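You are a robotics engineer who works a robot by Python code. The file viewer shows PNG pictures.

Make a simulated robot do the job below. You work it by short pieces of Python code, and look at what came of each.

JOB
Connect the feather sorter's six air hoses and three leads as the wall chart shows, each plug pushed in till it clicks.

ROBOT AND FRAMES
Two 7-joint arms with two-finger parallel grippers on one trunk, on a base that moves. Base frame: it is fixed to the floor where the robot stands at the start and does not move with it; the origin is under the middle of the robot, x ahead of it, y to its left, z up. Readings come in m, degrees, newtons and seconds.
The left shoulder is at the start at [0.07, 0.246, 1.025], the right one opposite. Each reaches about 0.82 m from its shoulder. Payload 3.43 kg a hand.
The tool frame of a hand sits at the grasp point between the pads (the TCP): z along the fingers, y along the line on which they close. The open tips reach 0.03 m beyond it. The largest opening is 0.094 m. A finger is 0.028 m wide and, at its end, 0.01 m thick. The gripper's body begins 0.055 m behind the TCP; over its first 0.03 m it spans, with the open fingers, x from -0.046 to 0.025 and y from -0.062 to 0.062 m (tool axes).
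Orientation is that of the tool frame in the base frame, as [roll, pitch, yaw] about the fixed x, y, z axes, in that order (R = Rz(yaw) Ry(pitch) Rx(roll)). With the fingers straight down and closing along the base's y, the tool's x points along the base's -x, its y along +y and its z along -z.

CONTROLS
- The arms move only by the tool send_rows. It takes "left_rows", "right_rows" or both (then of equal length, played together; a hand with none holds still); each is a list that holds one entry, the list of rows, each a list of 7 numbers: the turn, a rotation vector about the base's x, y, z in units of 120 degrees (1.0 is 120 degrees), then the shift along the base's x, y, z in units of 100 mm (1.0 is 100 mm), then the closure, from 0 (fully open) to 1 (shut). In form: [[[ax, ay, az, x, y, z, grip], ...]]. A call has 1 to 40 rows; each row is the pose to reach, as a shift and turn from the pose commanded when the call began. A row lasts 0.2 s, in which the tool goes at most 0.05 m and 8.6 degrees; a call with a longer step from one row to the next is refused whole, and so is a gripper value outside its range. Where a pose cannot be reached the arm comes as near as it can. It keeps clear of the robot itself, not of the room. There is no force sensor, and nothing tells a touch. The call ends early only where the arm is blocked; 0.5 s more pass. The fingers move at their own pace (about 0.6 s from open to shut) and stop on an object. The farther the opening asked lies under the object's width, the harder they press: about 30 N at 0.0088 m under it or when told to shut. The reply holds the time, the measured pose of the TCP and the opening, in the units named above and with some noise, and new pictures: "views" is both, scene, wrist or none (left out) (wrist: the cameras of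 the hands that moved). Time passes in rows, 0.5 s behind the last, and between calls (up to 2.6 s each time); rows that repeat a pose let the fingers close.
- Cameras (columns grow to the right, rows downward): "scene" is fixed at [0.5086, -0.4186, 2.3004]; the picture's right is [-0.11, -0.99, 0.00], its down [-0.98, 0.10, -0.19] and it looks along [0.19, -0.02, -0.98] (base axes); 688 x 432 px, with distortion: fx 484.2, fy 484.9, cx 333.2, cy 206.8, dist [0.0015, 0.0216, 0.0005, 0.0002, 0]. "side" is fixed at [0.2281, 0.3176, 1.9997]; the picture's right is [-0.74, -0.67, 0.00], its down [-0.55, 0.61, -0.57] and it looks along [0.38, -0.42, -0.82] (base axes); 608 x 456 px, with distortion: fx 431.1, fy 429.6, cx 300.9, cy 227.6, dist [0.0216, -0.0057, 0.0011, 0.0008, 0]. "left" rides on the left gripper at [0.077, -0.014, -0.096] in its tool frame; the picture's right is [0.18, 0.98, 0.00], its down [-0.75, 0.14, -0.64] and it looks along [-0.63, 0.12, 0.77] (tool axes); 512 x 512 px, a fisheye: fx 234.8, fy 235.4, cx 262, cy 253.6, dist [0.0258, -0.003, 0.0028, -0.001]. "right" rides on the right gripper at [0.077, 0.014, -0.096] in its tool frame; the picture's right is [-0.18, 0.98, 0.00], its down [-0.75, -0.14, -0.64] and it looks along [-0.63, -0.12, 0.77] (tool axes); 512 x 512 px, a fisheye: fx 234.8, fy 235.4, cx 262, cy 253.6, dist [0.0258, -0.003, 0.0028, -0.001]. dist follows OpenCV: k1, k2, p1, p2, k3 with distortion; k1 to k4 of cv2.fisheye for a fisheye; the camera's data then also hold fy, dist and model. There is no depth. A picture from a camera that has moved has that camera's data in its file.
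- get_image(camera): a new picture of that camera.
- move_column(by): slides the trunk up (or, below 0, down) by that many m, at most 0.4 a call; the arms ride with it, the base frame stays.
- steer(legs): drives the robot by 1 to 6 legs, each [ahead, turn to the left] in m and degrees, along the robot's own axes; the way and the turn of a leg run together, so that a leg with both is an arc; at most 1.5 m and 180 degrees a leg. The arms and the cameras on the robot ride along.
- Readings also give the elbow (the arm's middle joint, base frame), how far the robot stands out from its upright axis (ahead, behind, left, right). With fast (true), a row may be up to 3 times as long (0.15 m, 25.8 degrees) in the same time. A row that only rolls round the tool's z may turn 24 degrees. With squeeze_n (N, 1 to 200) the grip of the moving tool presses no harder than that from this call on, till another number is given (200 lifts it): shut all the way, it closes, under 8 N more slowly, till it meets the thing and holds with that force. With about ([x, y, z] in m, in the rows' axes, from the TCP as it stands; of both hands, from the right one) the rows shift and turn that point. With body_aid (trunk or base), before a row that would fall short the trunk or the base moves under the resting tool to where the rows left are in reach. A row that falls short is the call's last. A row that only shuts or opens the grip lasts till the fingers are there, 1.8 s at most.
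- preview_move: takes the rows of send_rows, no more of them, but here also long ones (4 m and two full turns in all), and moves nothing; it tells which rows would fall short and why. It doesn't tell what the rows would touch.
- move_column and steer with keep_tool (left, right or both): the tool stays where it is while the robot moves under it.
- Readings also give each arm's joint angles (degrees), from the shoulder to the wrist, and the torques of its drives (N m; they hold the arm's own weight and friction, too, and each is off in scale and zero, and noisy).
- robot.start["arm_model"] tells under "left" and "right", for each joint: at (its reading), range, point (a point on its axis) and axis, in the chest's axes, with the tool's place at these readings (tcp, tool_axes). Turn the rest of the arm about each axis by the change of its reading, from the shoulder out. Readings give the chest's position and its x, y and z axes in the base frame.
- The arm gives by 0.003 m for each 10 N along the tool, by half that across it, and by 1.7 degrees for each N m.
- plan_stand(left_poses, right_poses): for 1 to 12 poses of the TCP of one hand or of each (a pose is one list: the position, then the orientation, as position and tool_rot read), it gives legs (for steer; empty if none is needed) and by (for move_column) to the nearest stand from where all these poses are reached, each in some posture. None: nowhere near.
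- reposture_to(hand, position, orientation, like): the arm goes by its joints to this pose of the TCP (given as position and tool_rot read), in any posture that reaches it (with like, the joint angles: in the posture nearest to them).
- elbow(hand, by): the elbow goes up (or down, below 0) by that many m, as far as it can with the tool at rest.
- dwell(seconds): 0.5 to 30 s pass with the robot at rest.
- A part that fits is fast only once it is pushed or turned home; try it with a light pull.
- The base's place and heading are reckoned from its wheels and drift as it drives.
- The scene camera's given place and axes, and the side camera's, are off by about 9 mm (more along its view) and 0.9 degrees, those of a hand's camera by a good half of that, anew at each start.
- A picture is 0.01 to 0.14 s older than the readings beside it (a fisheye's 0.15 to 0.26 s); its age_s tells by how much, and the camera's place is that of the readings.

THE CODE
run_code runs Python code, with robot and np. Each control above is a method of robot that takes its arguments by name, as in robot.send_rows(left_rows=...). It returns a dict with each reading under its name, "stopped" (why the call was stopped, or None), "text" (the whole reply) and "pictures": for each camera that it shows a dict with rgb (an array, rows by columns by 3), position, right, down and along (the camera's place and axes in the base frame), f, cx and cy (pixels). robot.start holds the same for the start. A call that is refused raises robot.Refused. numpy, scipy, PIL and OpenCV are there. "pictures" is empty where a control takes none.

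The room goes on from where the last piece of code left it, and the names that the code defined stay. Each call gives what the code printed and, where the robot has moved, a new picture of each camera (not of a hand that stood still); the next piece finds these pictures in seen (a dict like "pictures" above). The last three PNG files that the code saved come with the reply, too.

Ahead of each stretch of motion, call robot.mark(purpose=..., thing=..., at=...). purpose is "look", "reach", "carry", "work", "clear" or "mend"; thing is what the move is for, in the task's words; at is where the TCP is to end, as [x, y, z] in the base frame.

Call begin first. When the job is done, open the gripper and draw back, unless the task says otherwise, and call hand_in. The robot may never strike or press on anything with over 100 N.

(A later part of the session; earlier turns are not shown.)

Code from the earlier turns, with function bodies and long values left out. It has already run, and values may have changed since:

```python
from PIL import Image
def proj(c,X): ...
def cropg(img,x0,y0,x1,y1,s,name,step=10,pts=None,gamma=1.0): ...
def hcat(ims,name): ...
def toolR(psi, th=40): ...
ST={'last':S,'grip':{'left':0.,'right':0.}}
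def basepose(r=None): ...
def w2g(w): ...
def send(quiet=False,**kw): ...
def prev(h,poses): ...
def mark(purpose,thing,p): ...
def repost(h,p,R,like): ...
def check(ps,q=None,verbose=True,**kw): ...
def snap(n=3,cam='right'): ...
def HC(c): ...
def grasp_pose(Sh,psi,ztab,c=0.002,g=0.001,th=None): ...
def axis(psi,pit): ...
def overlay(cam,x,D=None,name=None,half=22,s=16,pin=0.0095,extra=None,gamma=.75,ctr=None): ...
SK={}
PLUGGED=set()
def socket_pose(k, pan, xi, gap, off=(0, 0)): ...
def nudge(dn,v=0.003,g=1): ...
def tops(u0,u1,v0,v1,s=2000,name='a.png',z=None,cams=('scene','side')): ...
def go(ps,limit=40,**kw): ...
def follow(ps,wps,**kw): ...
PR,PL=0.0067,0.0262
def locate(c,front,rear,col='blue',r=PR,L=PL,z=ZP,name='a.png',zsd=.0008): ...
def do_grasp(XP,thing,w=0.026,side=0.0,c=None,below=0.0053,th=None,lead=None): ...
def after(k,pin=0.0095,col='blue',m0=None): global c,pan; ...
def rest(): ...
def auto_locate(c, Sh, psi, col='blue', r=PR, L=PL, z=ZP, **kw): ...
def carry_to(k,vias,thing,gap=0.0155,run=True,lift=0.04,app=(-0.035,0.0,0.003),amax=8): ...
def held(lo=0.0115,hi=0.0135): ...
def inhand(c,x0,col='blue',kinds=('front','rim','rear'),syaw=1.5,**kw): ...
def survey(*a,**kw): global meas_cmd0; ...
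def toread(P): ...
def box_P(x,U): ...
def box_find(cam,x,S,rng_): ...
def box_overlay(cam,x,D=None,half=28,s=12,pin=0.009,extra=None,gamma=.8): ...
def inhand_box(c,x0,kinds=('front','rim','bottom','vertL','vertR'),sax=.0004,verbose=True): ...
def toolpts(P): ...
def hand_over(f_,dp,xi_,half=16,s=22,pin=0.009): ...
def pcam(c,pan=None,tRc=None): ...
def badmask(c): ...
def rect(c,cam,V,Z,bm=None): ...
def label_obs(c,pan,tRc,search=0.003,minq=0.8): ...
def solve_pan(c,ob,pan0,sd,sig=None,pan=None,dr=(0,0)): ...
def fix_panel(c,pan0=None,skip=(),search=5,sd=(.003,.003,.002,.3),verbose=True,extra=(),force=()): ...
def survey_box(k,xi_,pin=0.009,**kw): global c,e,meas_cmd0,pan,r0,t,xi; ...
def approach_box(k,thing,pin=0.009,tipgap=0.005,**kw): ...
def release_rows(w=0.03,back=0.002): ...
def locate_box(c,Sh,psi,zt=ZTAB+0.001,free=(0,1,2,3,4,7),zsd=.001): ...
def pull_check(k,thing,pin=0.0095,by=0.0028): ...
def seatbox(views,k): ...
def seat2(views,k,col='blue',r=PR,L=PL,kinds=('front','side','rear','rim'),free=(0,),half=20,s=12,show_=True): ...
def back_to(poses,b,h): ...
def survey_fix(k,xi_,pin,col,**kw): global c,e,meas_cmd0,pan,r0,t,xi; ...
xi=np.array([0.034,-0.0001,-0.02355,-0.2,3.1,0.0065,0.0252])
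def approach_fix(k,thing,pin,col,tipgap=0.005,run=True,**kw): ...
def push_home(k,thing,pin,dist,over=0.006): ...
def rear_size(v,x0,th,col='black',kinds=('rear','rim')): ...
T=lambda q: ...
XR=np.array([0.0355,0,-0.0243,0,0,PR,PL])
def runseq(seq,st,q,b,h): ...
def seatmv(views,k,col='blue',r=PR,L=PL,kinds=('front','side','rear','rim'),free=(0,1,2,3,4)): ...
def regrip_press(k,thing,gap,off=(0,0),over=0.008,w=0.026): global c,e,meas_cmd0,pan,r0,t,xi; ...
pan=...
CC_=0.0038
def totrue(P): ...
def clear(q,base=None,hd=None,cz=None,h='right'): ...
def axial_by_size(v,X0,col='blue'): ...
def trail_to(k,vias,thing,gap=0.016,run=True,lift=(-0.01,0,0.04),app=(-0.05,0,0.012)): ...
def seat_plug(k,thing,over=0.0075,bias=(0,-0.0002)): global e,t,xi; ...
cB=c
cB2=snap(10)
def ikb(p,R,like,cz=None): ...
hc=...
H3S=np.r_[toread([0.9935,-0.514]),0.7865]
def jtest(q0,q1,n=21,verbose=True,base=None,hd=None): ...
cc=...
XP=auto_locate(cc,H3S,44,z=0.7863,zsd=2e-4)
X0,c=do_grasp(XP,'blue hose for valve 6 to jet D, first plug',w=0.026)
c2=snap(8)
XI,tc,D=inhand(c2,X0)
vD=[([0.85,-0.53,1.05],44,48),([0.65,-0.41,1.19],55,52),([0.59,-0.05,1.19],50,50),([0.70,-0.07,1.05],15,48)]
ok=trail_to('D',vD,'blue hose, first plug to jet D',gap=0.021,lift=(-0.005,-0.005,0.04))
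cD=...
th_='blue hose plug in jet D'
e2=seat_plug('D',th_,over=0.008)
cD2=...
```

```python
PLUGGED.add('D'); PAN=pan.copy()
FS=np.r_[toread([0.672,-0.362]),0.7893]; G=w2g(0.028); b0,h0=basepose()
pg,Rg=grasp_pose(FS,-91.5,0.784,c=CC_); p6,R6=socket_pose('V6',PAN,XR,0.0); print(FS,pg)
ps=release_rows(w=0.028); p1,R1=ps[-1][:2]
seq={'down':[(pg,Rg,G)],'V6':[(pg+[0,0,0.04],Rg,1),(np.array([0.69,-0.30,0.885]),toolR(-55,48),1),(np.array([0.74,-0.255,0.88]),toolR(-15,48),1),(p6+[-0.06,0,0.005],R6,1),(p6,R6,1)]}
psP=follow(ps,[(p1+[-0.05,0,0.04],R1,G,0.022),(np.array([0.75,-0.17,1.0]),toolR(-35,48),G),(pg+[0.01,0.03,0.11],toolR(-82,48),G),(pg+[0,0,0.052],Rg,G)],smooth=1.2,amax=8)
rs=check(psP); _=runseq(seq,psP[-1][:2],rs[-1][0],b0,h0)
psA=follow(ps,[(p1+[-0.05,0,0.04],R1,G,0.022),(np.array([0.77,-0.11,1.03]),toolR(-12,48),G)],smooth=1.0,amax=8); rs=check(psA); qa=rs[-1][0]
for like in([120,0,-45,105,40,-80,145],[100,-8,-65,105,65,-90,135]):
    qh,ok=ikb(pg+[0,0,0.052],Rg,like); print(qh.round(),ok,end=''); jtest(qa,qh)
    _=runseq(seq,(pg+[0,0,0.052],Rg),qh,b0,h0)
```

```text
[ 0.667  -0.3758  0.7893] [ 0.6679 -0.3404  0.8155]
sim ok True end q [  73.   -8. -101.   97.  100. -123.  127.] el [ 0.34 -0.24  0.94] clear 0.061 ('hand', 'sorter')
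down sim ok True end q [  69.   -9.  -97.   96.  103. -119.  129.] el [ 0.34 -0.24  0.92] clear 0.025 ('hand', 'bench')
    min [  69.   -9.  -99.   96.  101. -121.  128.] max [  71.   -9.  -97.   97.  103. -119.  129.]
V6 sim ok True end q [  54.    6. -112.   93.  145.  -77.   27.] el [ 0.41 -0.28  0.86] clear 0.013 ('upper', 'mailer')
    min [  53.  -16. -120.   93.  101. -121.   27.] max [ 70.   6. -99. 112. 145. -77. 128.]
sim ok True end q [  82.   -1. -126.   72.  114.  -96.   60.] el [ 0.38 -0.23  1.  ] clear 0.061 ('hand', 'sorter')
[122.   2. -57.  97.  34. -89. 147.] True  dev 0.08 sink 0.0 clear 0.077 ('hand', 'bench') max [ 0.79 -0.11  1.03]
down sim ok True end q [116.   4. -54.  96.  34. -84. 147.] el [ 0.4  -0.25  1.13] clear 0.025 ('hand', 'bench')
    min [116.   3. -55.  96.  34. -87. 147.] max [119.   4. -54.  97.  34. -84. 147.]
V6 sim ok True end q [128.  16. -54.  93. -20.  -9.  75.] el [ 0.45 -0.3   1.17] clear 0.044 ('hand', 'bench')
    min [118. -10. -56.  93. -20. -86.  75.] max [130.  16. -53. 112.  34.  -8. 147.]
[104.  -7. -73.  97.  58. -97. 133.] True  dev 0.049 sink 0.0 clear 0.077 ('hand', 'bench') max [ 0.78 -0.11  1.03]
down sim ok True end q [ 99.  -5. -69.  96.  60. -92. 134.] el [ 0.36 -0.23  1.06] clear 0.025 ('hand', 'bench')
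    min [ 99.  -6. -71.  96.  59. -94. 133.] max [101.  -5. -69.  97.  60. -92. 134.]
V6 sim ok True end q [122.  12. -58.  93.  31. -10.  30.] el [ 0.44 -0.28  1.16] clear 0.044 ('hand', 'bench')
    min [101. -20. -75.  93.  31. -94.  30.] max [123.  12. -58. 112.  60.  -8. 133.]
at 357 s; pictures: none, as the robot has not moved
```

```python
def leave_repost(psA,thing_from,thing_to,like,FS,psi,z,hover=0.052):
    global cc,hc
    if not prev('right',psA): return
    mark('clear',thing_from,psA[-1][0]); go(psA,quiet=True)
    qh,ok=ikb(pg+[0,0,hover],Rg,like); print(qh.round(),ok); dev,cl=jtest(ST['last']['right_joint angles'],qh)
    if ok and cl[0]>0.03:
        mark('reach',thing_to,pg); repost('right',pg+[0,0,hover],Rg,qh); rest(); cc=snap(8)
        hc=HC(cc); fr_,rr_=proj(hc,[FS,FS-axis(psi,0)*PL]); print(fr_,rr_)
        cropg(cc['rgb'],200,90,310,200,9,'b.png',5,pts=[fr_,rr_])
leave_repost(psA,'blue hose plug in jet D','blue hose for valve 6, second plug',[108,-5,-69,97,53,-95,136],FS,-91.5,0.7893)
```

```text
preview 9 every row is in reach
[108.  -5. -69.  97.  53. -94. 135.] True
  dev 0.056 sink 0.0 clear 0.077 ('hand', 'bench') max [ 0.78 -0.11  1.03]
t 361.4 stopped None base [ 0.0915 -0.5729] 87.19 cz 1.0213 out [0.459, 0.272, 0.313, 0.622]
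right p [ 0.6679 -0.3396  0.8676] err [-0.   0.7  0.1] [-0.1   0.    0.09] w 0.0281 q [108.5, -5.0, -69.2, 97.3, 51.8, -94.0, 135.5] el [ 0.36 -0.23  1.1 ] tq [14.37, -1.21, -7.67, -2.79, -0.64, -0.45, 0.03]
[256.3696 146.995 ] [250.8412 129.9108]
at 362 s; pictures: scene, right, side, b.png
```

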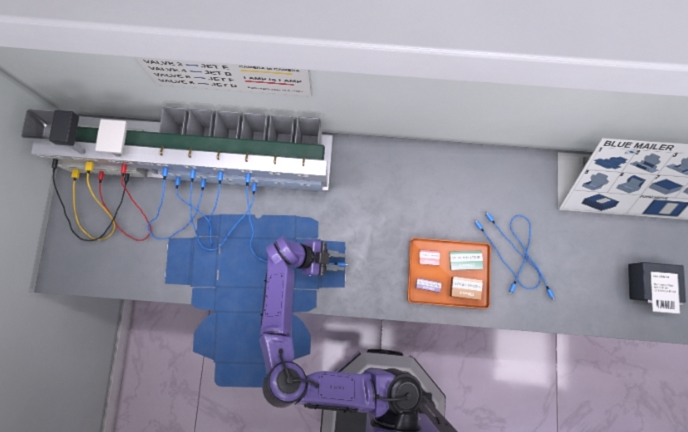

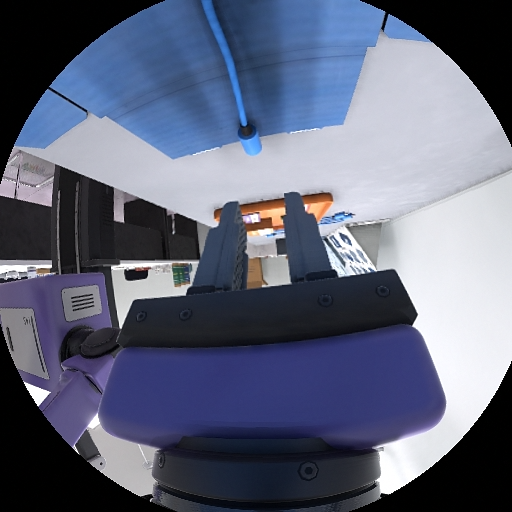

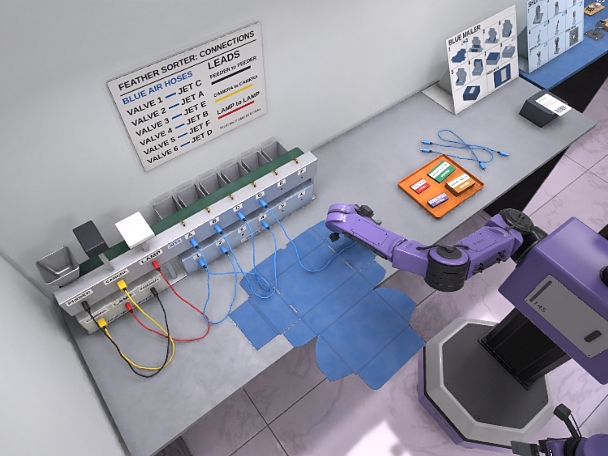

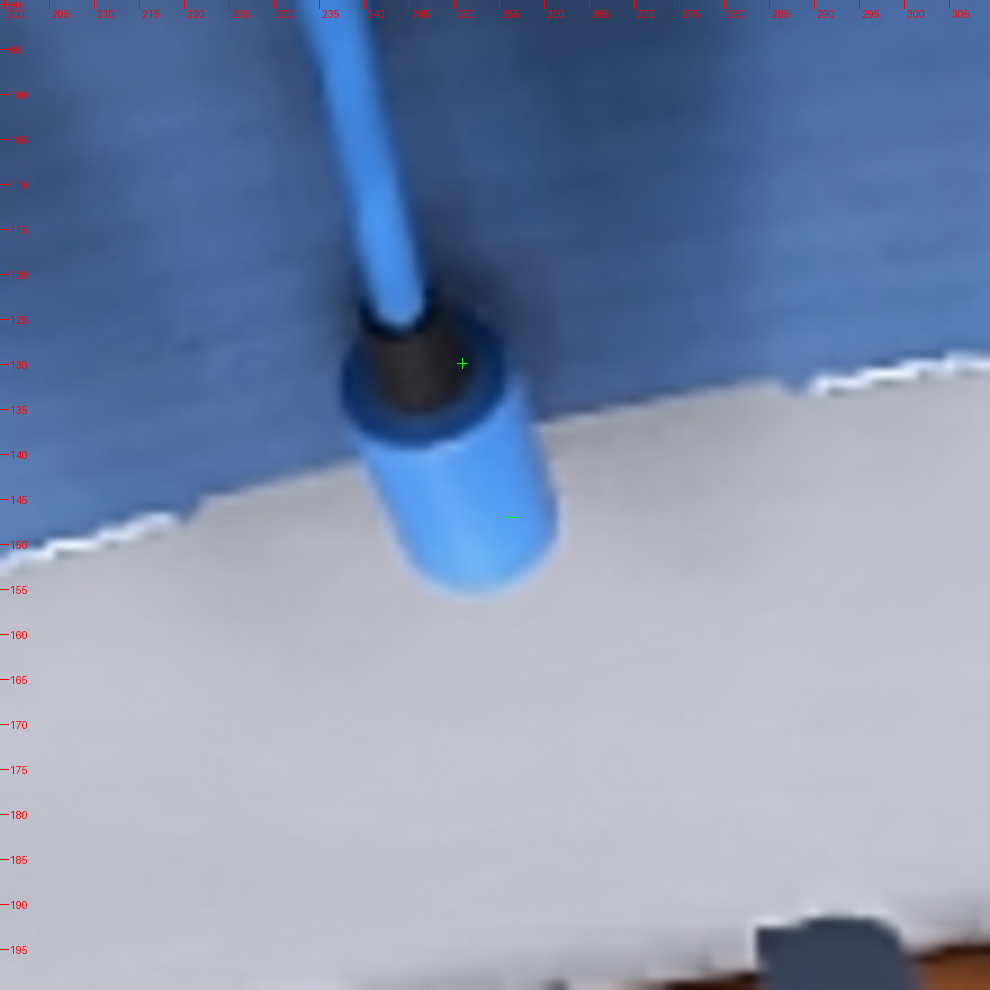

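```python
XP=locate(cc,(252.8,147.5),(246.5,131),z=0.7892,zsd=4e-4); a=Image.open('a.png').copy()
X0,c=do_grasp(XP,'blue hose for valve 6, second plug',w=0.026)
print(held()); c2=snap(8); XI,tc,D=inhand(c2,X0); axial_by_size(c2,XI)
hcat([a.crop((0,0,700,700)),overlay(tc,XI,D[0],half=25,s=14)],'a.png')
```

```text
plug [  0.6641  -0.3755   0.7894 -91.1969  -0.3497   0.0067   0.0262] rms 0.2 | free size [-92.8769  -8.9935   0.0066   0.0362]
sim ok True end q [104.  -4. -65.  96.  54. -89. 136.] el [ 0.36 -0.23  1.08] clear 0.024 ('hand', 'bench')
t 363.5 stopped None base [ 0.0915 -0.5729] 87.19 cz 1.0214 out [0.459, 0.272, 0.313, 0.618]
right p [ 0.6644 -0.3415  0.8142] err [-0.3 -0.8 -0.4] [-0.2   0.2   0.16] w 0.0125 q [103.9, -3.5, -64.6, 96.5, 52.9, -88.5, 136.0] el [ 0.36 -0.23  1.08] tq [14.5, -1.4, -7.74, -1.5, -0.58, -0.4, 0.01]
expected in hand [ 33.9   0.4 -24.9]
True
in hand [ 33.86  -0.67 -25.31] yaw -1.17 pitch -0.99 r 6.74 rms 0.28
rear r [6.77]
at 364 s; pictures: scene, right, side, a.png
```

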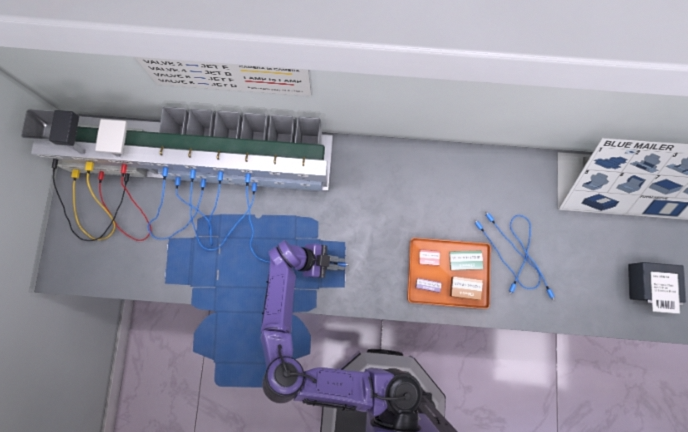

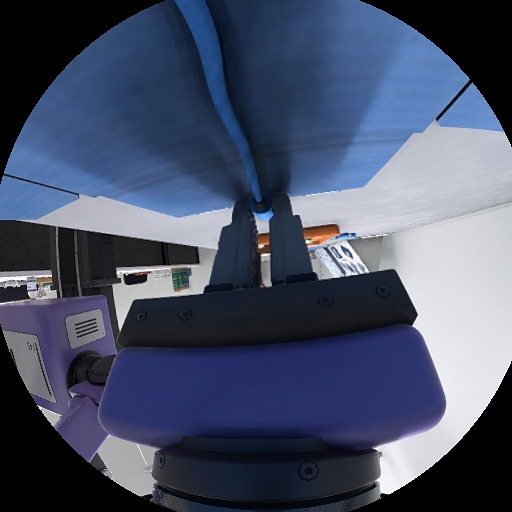

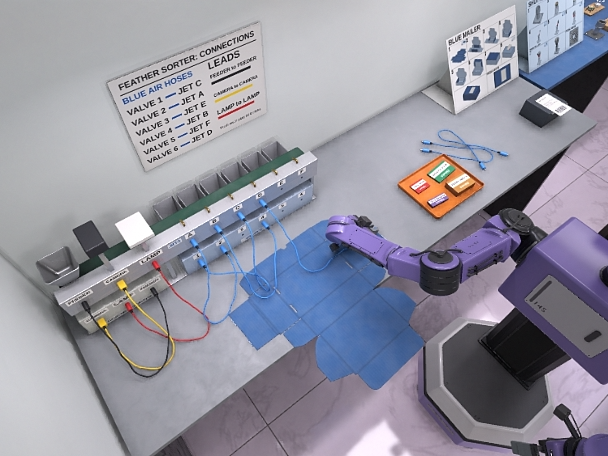

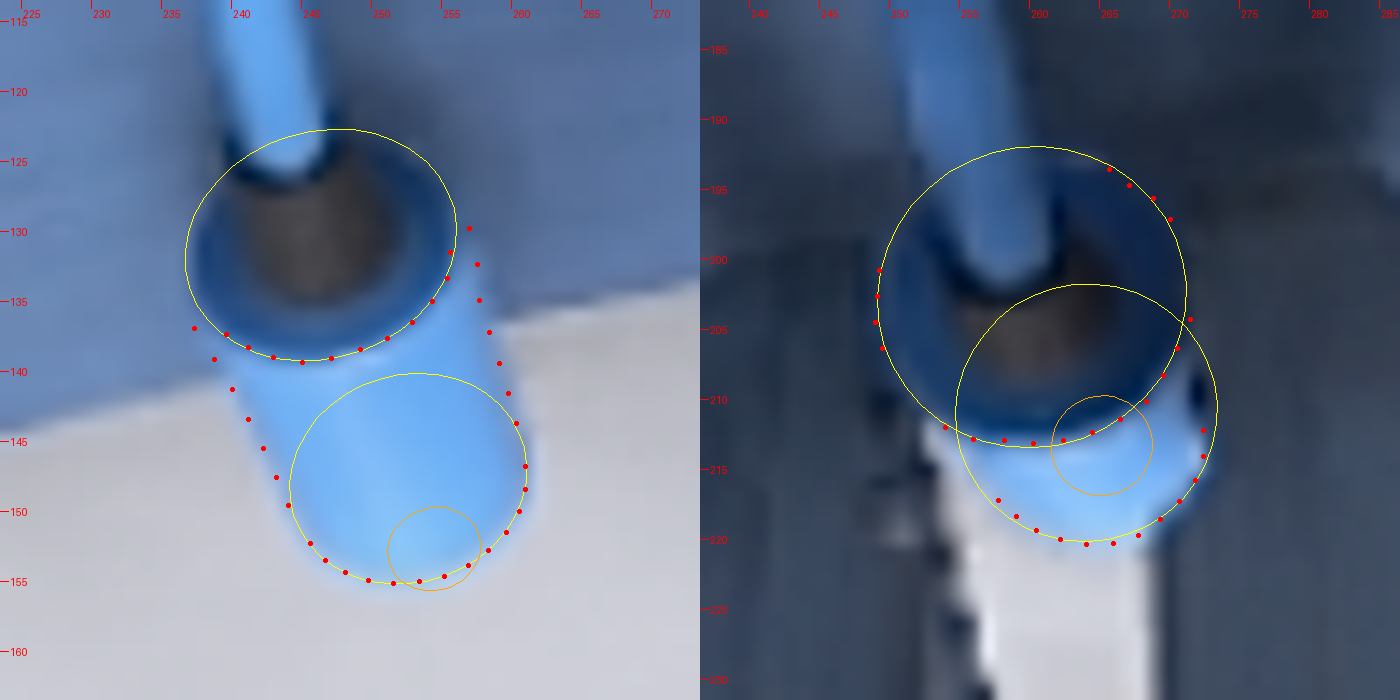

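```python
X0[0]=0.0336; XI=np.array([0.0336,-0.0002,-0.0252,-0.2,-0.5,PR,PL])
ok=carry_to('V6',[([0.69,-0.31,0.885],-55),([0.74,-0.258,0.875],-15)],'blue hose, second plug to valve 6',gap=0.018)
if ok:
    survey('V6',X0); c6=c
    seatmv([c6,cD,cD2],'V4'); seat2([c6],'V4',kinds=('front',)); seat2([c6],'D',kinds=('front',))
```

```text
sim ok True end q [126.  11. -56.  97.   0.  -7.  58.] el [ 0.43 -0.28  1.17] clear 0.036 ('hand', 'bench')
q6 [-90, -89, -81, -69, -53, -36, -19, -8, -7]
preview 18 every row is in reach
t 368.2 stopped None base [ 0.0915 -0.5729] 87.19 cz 1.0242 out [0.423, 0.272, 0.314, 0.772]
right p [ 0.8472 -0.2389  0.8549] err [0.4 0.3 1.1] [-0.06  0.1  -0.02] w 0.0125 q [125.6, 11.6, -55.5, 96.4, -0.4, -7.1, 58.0] el [ 0.44 -0.28  1.17] tq [13.31, -5.26, -5.95, -5.35, -0.03, 0.43, -0.01]
pan [ 0.9077  0.1606  0.8299 -1.5814] dr [-0.03  0.03] 5 rms 0.02 ['tV3', 'tV4', 'tD', 'tV5', 'V5']
in hand [ 33.6   -0.51 -25.22] yaw -1.47 pitch -1.04 r 6.67 rms 0.2
V6 shoulder [-15.71  -1.48   0.05] tip [-6.22 -1.69 -0.07] yaw/pitch [-1.27 -0.67]
V4 shoulder [-0.01 -0.05  0.25] yaw/pitch [-0.2  1. ] size [ 6.7 26.2] centre [-13.11  -0.01   0.02] rms 0.24
V4 ('front',) [-0.16  0.    0.  ] [0. 0.] [ 6.7 26.2] rms 0.22
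D ('front',) [-0.33  0.    0.  ] [0. 0.] [ 6.7 26.2] rms 0.25
at 368 s; pictures: scene, right, side, a.png
```

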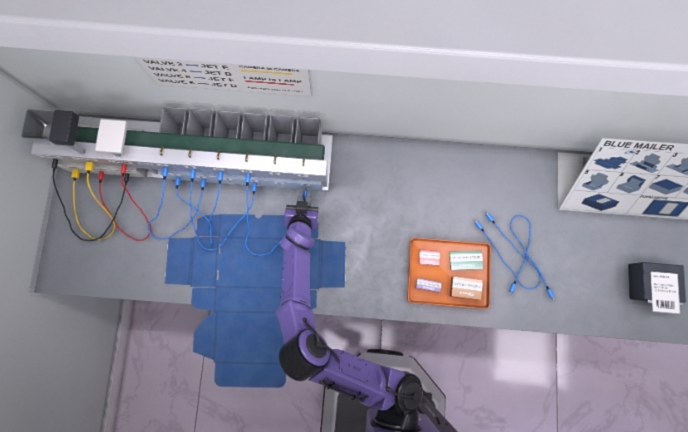

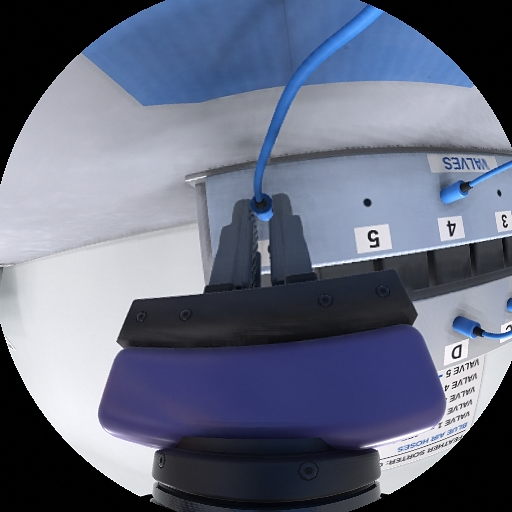

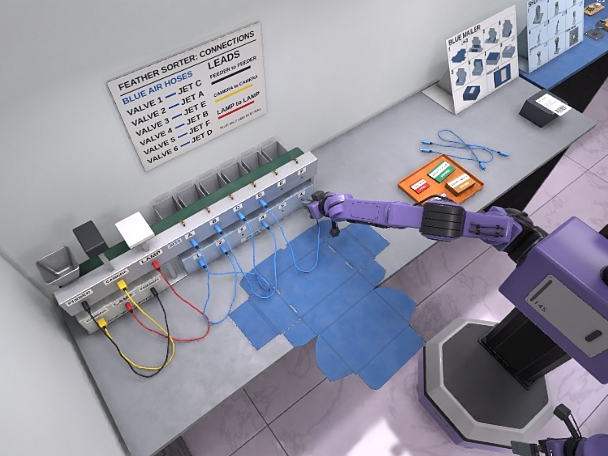

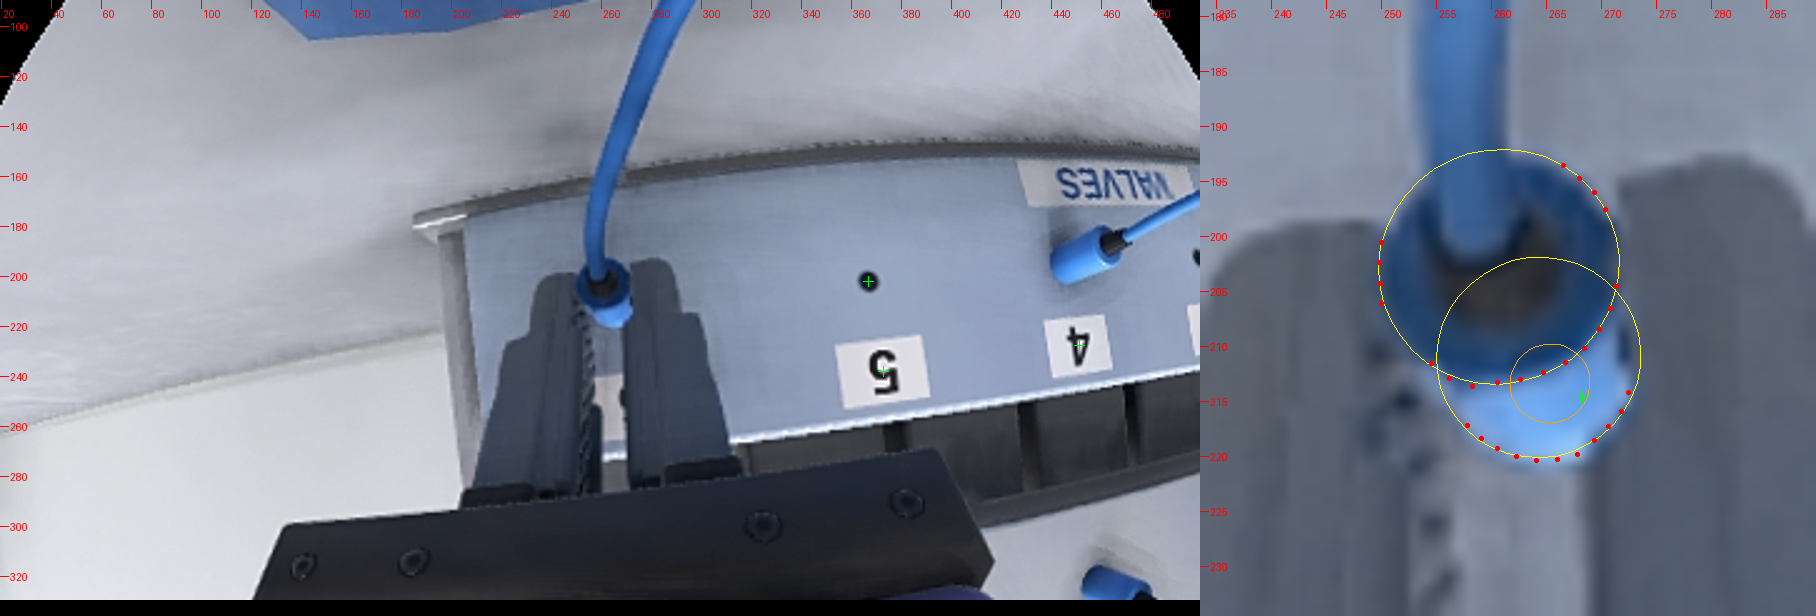

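```python
th_='blue hose plug in valve 6'; xi[2]+=0.0001; xi[4]=-0.7
e2=seat_plug('V6',th_,over=0.0085)
if e2 is not False and e2[0]>-0.0015:
    e3=pull_check('V6',th_)
tops(0.5,0.95,-1.08,-0.62,1700,'b.png')
```

```text
V6 shoulder [-15.72  -1.17   0.14] tip [-6.22 -1.17  0.09] yaw/pitch [-0.   -0.33]
t 369.3 stopped None base [ 0.0915 -0.5729] 87.19 cz 1.0242 out [0.425, 0.272, 0.315, 0.779]
right p [ 0.8549 -0.238   0.8537] err [-2.   0.4  0.2] [-0.19  0.3  -0.27] w 0.0125 q [125.4, 13.2, -55.5, 94.3, -0.3, -8.1, 57.8] el [ 0.45 -0.28  1.17] tq [13.9, -5.04, -6.83, -7.04, -0.05, 0.86, -0.09]
  asked 10.2 went 7.7 F [ 5.6  1.8 -0.1]
t 370.5 stopped None base [ 0.0915 -0.573 ] 87.29 cz 1.023 out [0.426, 0.272, 0.317, 0.787]
right p [ 0.8621 -0.2386  0.8547] err [-8.9  0.2  1.2] [-0.37  1.31 -0.19] w 0.0125 q [126.0, 15.7, -55.1, 91.8, -0.5, -9.8, 56.9] el [ 0.45 -0.29  1.17] tq [14.71, -5.7, -11.92, -11.05, -0.35, 2.44, -0.01]
  F [21.   3.2  3.4] cmd-read along 9.3
V6 shoulder [-1.69 -0.09  0.04] tip [ 7.81 -0.12 -0.2 ] yaw/pitch [-0.19 -1.46]
in hand [ 33.6   -0.8  -24.86] yaw -2.16 pitch -0.0 r 6.61 rms 0.22
finger gap 3.62
at 371 s; pictures: scene, right, side, a.png, b.png
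```

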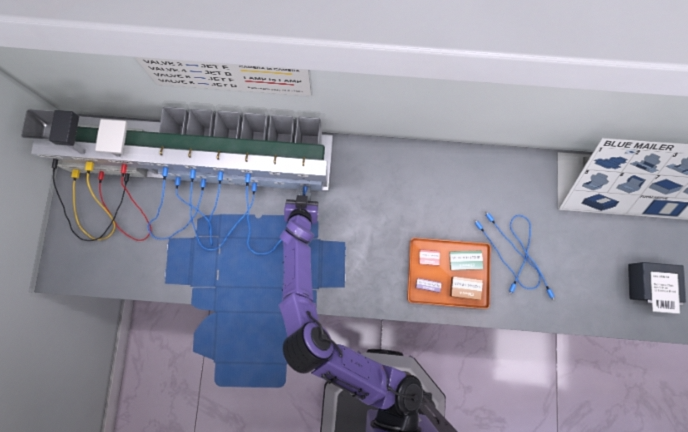

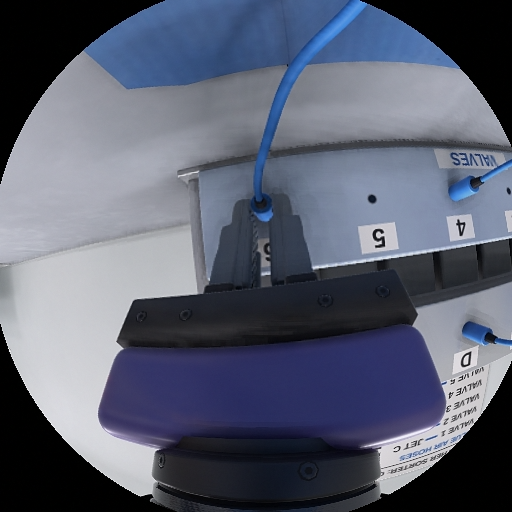

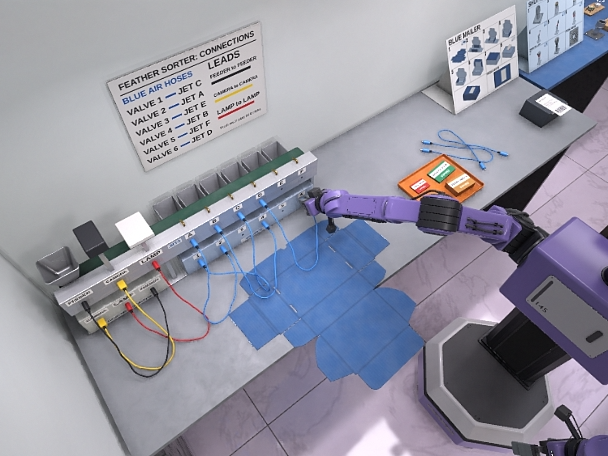

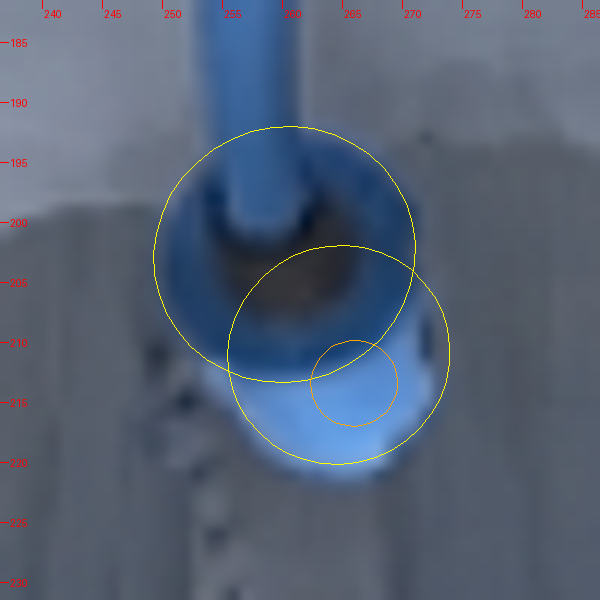

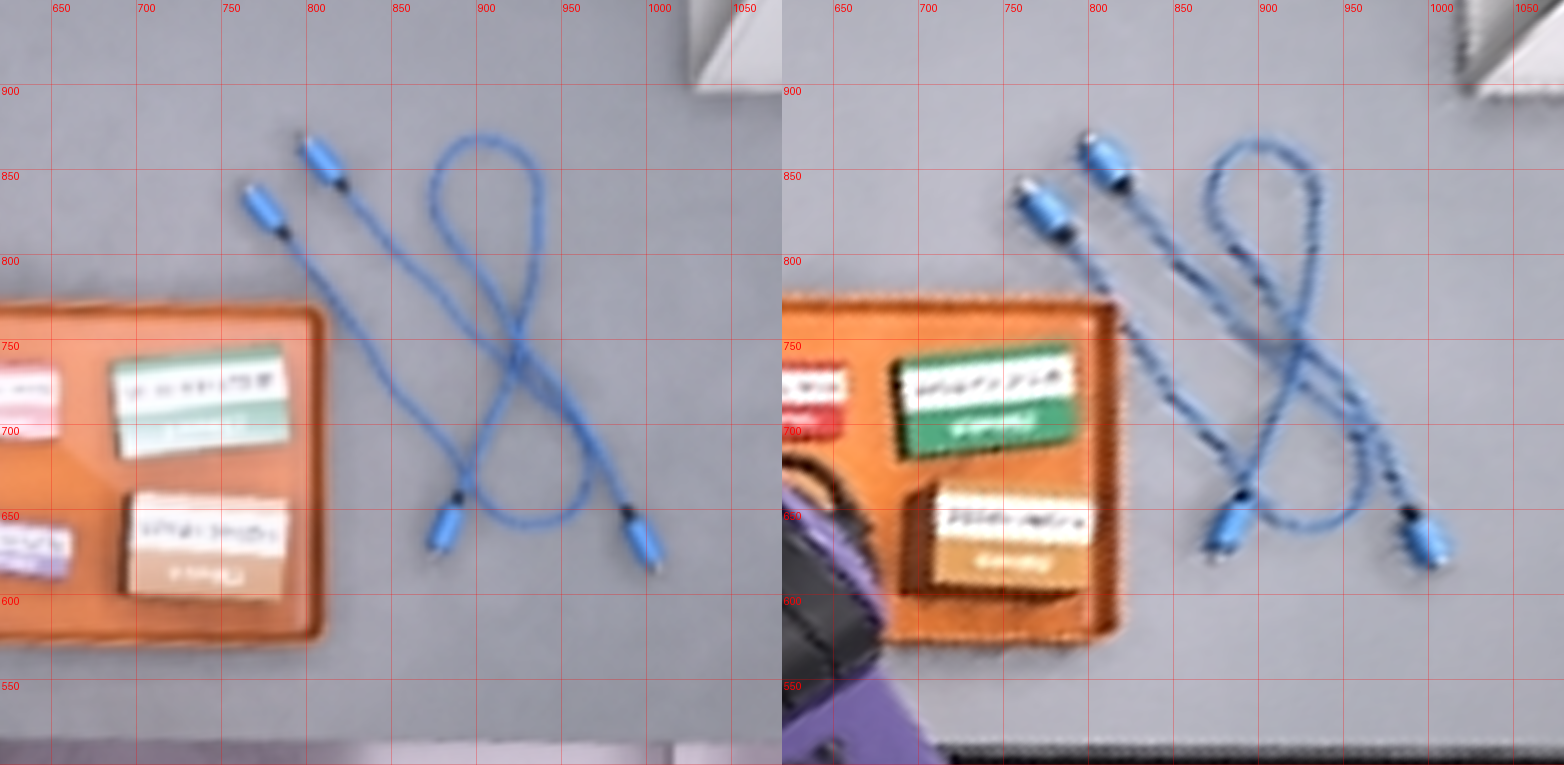

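```python
import inspect
ps=nudge(0.003,v=0.003); mark('work','press '+th_+' home',ps[-1][0]); send(right=ps); rest(); e2=after('V6')
xf,tc,D=inhand(c,xi); a=overlay(tc,xi,None,'a.png',half=25,s=12)
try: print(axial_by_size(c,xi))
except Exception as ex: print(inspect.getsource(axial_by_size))
```

```text
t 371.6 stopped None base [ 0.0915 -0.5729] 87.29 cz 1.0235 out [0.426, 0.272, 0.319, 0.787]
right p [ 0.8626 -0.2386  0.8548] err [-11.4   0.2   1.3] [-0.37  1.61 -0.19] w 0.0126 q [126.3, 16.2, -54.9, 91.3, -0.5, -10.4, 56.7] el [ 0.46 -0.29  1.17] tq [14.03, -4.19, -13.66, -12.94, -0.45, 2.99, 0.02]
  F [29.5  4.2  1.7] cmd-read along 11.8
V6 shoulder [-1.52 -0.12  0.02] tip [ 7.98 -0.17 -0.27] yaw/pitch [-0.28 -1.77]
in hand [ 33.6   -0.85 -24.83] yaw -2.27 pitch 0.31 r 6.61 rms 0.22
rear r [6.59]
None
at 372 s; pictures: scene, side, a.png
```

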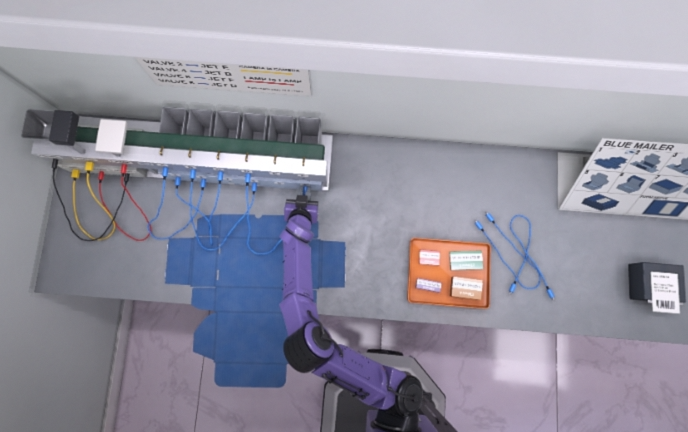

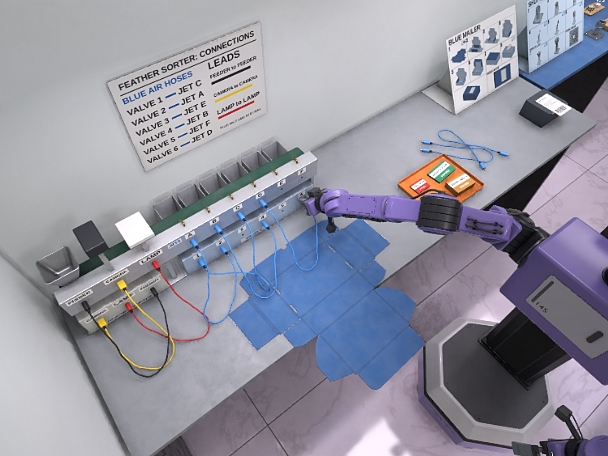

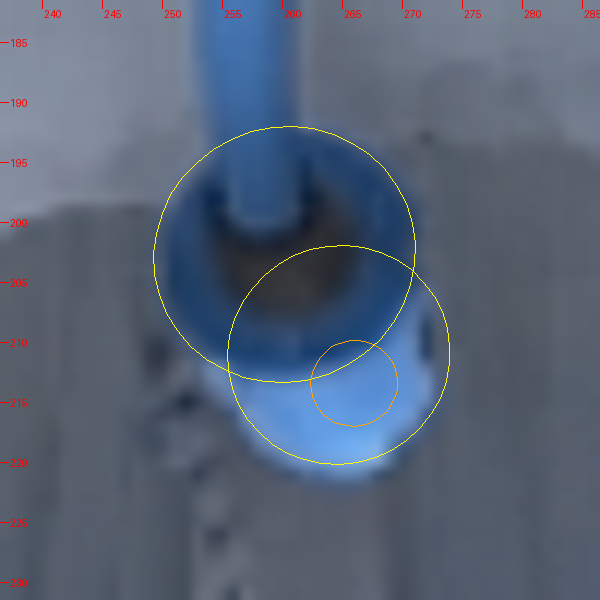

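```python
e3=pull_check('V6',th_); c6b=c
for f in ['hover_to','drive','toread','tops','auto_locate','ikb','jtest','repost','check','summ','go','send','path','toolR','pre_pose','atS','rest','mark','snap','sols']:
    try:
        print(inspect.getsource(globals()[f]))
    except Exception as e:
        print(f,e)
```

```text
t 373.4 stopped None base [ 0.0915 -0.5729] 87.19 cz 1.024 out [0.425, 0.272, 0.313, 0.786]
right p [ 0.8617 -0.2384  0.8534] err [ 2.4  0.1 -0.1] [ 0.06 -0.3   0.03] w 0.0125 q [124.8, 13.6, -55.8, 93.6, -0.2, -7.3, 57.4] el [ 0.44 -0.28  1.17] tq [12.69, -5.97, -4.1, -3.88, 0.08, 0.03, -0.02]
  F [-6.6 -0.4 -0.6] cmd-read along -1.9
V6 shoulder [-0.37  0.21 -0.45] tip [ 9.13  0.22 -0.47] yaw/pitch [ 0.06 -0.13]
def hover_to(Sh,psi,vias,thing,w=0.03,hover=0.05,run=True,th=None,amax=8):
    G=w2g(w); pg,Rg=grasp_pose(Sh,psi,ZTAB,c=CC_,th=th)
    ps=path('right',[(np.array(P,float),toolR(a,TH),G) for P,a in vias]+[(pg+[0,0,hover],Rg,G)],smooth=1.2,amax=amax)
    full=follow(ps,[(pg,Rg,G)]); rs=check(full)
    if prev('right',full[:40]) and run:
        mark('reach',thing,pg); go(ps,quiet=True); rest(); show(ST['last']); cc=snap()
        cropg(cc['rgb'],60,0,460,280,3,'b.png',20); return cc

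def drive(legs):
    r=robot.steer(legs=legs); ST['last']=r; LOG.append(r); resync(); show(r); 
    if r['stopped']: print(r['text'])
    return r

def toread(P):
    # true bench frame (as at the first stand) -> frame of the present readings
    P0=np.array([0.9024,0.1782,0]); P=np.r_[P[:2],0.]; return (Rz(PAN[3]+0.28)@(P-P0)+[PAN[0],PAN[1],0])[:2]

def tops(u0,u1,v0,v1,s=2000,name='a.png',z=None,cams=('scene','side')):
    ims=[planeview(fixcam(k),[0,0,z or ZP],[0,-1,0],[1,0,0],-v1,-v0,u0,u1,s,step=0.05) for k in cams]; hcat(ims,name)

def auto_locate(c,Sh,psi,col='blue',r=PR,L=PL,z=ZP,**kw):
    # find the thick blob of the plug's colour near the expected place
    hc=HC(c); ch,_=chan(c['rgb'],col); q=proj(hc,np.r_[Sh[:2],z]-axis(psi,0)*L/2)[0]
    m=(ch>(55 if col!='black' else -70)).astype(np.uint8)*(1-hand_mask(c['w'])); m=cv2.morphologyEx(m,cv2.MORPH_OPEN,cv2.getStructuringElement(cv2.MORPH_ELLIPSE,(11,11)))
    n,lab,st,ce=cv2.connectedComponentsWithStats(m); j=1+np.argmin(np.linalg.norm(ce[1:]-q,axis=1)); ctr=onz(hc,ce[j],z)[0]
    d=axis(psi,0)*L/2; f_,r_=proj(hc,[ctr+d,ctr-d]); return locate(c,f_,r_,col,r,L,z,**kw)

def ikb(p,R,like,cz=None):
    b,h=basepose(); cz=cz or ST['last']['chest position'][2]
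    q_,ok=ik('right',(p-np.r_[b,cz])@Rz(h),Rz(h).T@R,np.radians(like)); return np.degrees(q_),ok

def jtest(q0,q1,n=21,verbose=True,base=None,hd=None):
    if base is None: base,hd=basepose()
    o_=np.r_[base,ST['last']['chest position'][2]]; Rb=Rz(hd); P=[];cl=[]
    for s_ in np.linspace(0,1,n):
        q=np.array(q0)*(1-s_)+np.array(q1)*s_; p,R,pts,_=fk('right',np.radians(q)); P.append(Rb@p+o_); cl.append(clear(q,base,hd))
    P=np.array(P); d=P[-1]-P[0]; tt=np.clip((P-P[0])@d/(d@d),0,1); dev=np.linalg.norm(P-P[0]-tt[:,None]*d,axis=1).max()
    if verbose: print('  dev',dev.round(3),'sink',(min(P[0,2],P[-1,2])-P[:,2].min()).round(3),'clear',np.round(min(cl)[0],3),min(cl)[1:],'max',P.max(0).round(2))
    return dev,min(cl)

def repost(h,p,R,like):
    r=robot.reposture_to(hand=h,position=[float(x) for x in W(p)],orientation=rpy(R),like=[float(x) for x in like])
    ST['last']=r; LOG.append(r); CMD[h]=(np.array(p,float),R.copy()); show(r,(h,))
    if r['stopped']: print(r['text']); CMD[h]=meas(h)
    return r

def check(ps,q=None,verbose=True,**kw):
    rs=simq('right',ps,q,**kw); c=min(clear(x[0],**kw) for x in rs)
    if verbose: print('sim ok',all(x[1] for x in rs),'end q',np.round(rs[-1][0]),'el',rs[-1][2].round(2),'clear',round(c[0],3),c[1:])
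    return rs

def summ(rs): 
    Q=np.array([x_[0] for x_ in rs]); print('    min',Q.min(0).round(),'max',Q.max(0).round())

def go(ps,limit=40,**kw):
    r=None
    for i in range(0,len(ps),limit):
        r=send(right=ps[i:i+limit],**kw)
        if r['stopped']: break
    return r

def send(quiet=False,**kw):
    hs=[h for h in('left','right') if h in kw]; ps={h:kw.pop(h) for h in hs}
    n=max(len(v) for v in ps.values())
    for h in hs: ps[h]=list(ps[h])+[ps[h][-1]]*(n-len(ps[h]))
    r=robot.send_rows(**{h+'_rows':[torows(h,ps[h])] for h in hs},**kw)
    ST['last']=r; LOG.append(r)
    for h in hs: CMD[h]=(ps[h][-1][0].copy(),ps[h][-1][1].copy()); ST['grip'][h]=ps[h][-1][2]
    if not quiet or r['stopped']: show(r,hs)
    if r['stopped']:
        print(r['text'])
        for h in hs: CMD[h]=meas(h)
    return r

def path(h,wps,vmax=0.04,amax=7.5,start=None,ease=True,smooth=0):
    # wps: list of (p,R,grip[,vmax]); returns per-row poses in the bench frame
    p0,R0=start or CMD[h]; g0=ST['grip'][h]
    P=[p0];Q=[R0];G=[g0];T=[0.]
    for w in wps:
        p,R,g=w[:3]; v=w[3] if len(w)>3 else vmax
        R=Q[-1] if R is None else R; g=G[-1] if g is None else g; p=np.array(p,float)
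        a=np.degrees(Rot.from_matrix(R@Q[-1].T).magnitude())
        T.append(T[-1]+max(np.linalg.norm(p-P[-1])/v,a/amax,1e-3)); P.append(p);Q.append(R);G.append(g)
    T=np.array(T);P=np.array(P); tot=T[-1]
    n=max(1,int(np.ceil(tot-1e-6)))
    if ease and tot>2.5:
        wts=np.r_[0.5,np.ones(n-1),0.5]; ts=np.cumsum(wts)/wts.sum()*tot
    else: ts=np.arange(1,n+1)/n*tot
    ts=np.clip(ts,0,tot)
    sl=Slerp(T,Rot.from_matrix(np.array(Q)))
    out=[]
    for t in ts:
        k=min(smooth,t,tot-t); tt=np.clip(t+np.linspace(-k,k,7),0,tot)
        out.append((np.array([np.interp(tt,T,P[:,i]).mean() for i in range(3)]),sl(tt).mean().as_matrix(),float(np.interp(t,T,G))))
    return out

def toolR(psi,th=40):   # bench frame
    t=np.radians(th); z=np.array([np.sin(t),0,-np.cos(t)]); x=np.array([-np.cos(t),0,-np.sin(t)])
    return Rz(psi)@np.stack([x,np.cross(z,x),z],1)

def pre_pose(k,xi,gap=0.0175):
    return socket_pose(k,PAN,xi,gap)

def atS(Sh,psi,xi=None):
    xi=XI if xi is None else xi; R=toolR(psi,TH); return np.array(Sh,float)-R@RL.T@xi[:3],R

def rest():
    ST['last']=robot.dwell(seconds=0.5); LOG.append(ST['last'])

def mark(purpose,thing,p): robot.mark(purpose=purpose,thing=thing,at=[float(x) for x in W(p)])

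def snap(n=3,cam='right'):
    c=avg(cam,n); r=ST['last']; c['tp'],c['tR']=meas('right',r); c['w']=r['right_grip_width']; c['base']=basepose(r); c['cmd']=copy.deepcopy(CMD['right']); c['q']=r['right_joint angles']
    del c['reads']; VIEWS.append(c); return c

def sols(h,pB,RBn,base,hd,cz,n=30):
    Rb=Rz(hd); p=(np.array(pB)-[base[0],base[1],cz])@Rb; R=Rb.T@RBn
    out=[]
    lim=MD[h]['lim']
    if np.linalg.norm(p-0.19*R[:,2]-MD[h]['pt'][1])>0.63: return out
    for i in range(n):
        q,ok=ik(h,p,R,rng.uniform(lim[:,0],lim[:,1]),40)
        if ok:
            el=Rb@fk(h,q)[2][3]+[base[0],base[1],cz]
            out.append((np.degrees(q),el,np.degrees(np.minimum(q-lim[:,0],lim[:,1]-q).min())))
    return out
at 373 s; pictures: scene, left, side
```

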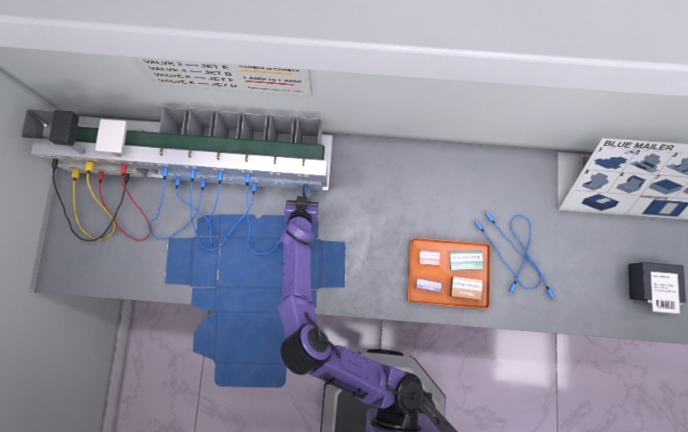

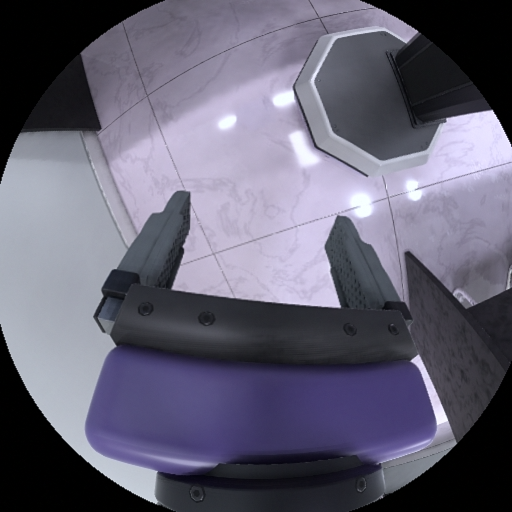

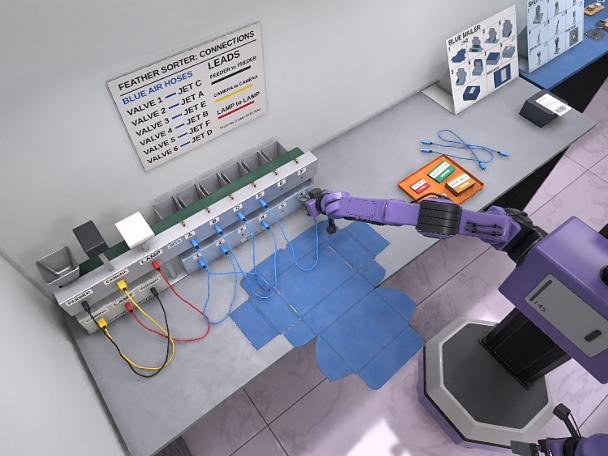

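```python
PLUGGED.add('V6'); PAN=pan.copy(); print(PAN)
tops(0.5,1.0,-1.1,-0.6,s=1600,name='a.png')
print(SK)
```

```text
[ 0.9071  0.1603  0.8291 -1.5955]
{'V1': (-0.0, 0), 'A': (-0.0, 0.115), 'V2': (-0.08, 0), 'B': (-0.08, 0.115), 'V3': (-0.16, 0), 'C': (-0.16, 0.115), 'V4': (-0.24, 0), 'D': (-0.24, 0.115), 'V5': (-0.32, 0), 'E': (-0.32, 0.115), 'V6': (-0.4, 0), 'F': (-0.4, 0.115), 'lFEEDER': (0.16, 0), 'lLAMP': (0.24, 0), 'lCAMERA': (0.32, 0), 'uLAMP': (0.12, 0.115), 'uCAMERA': (0.22, 0.115), 'uFEEDER': (0.32, 0.115)}
at 373 s; pictures: a.png
```

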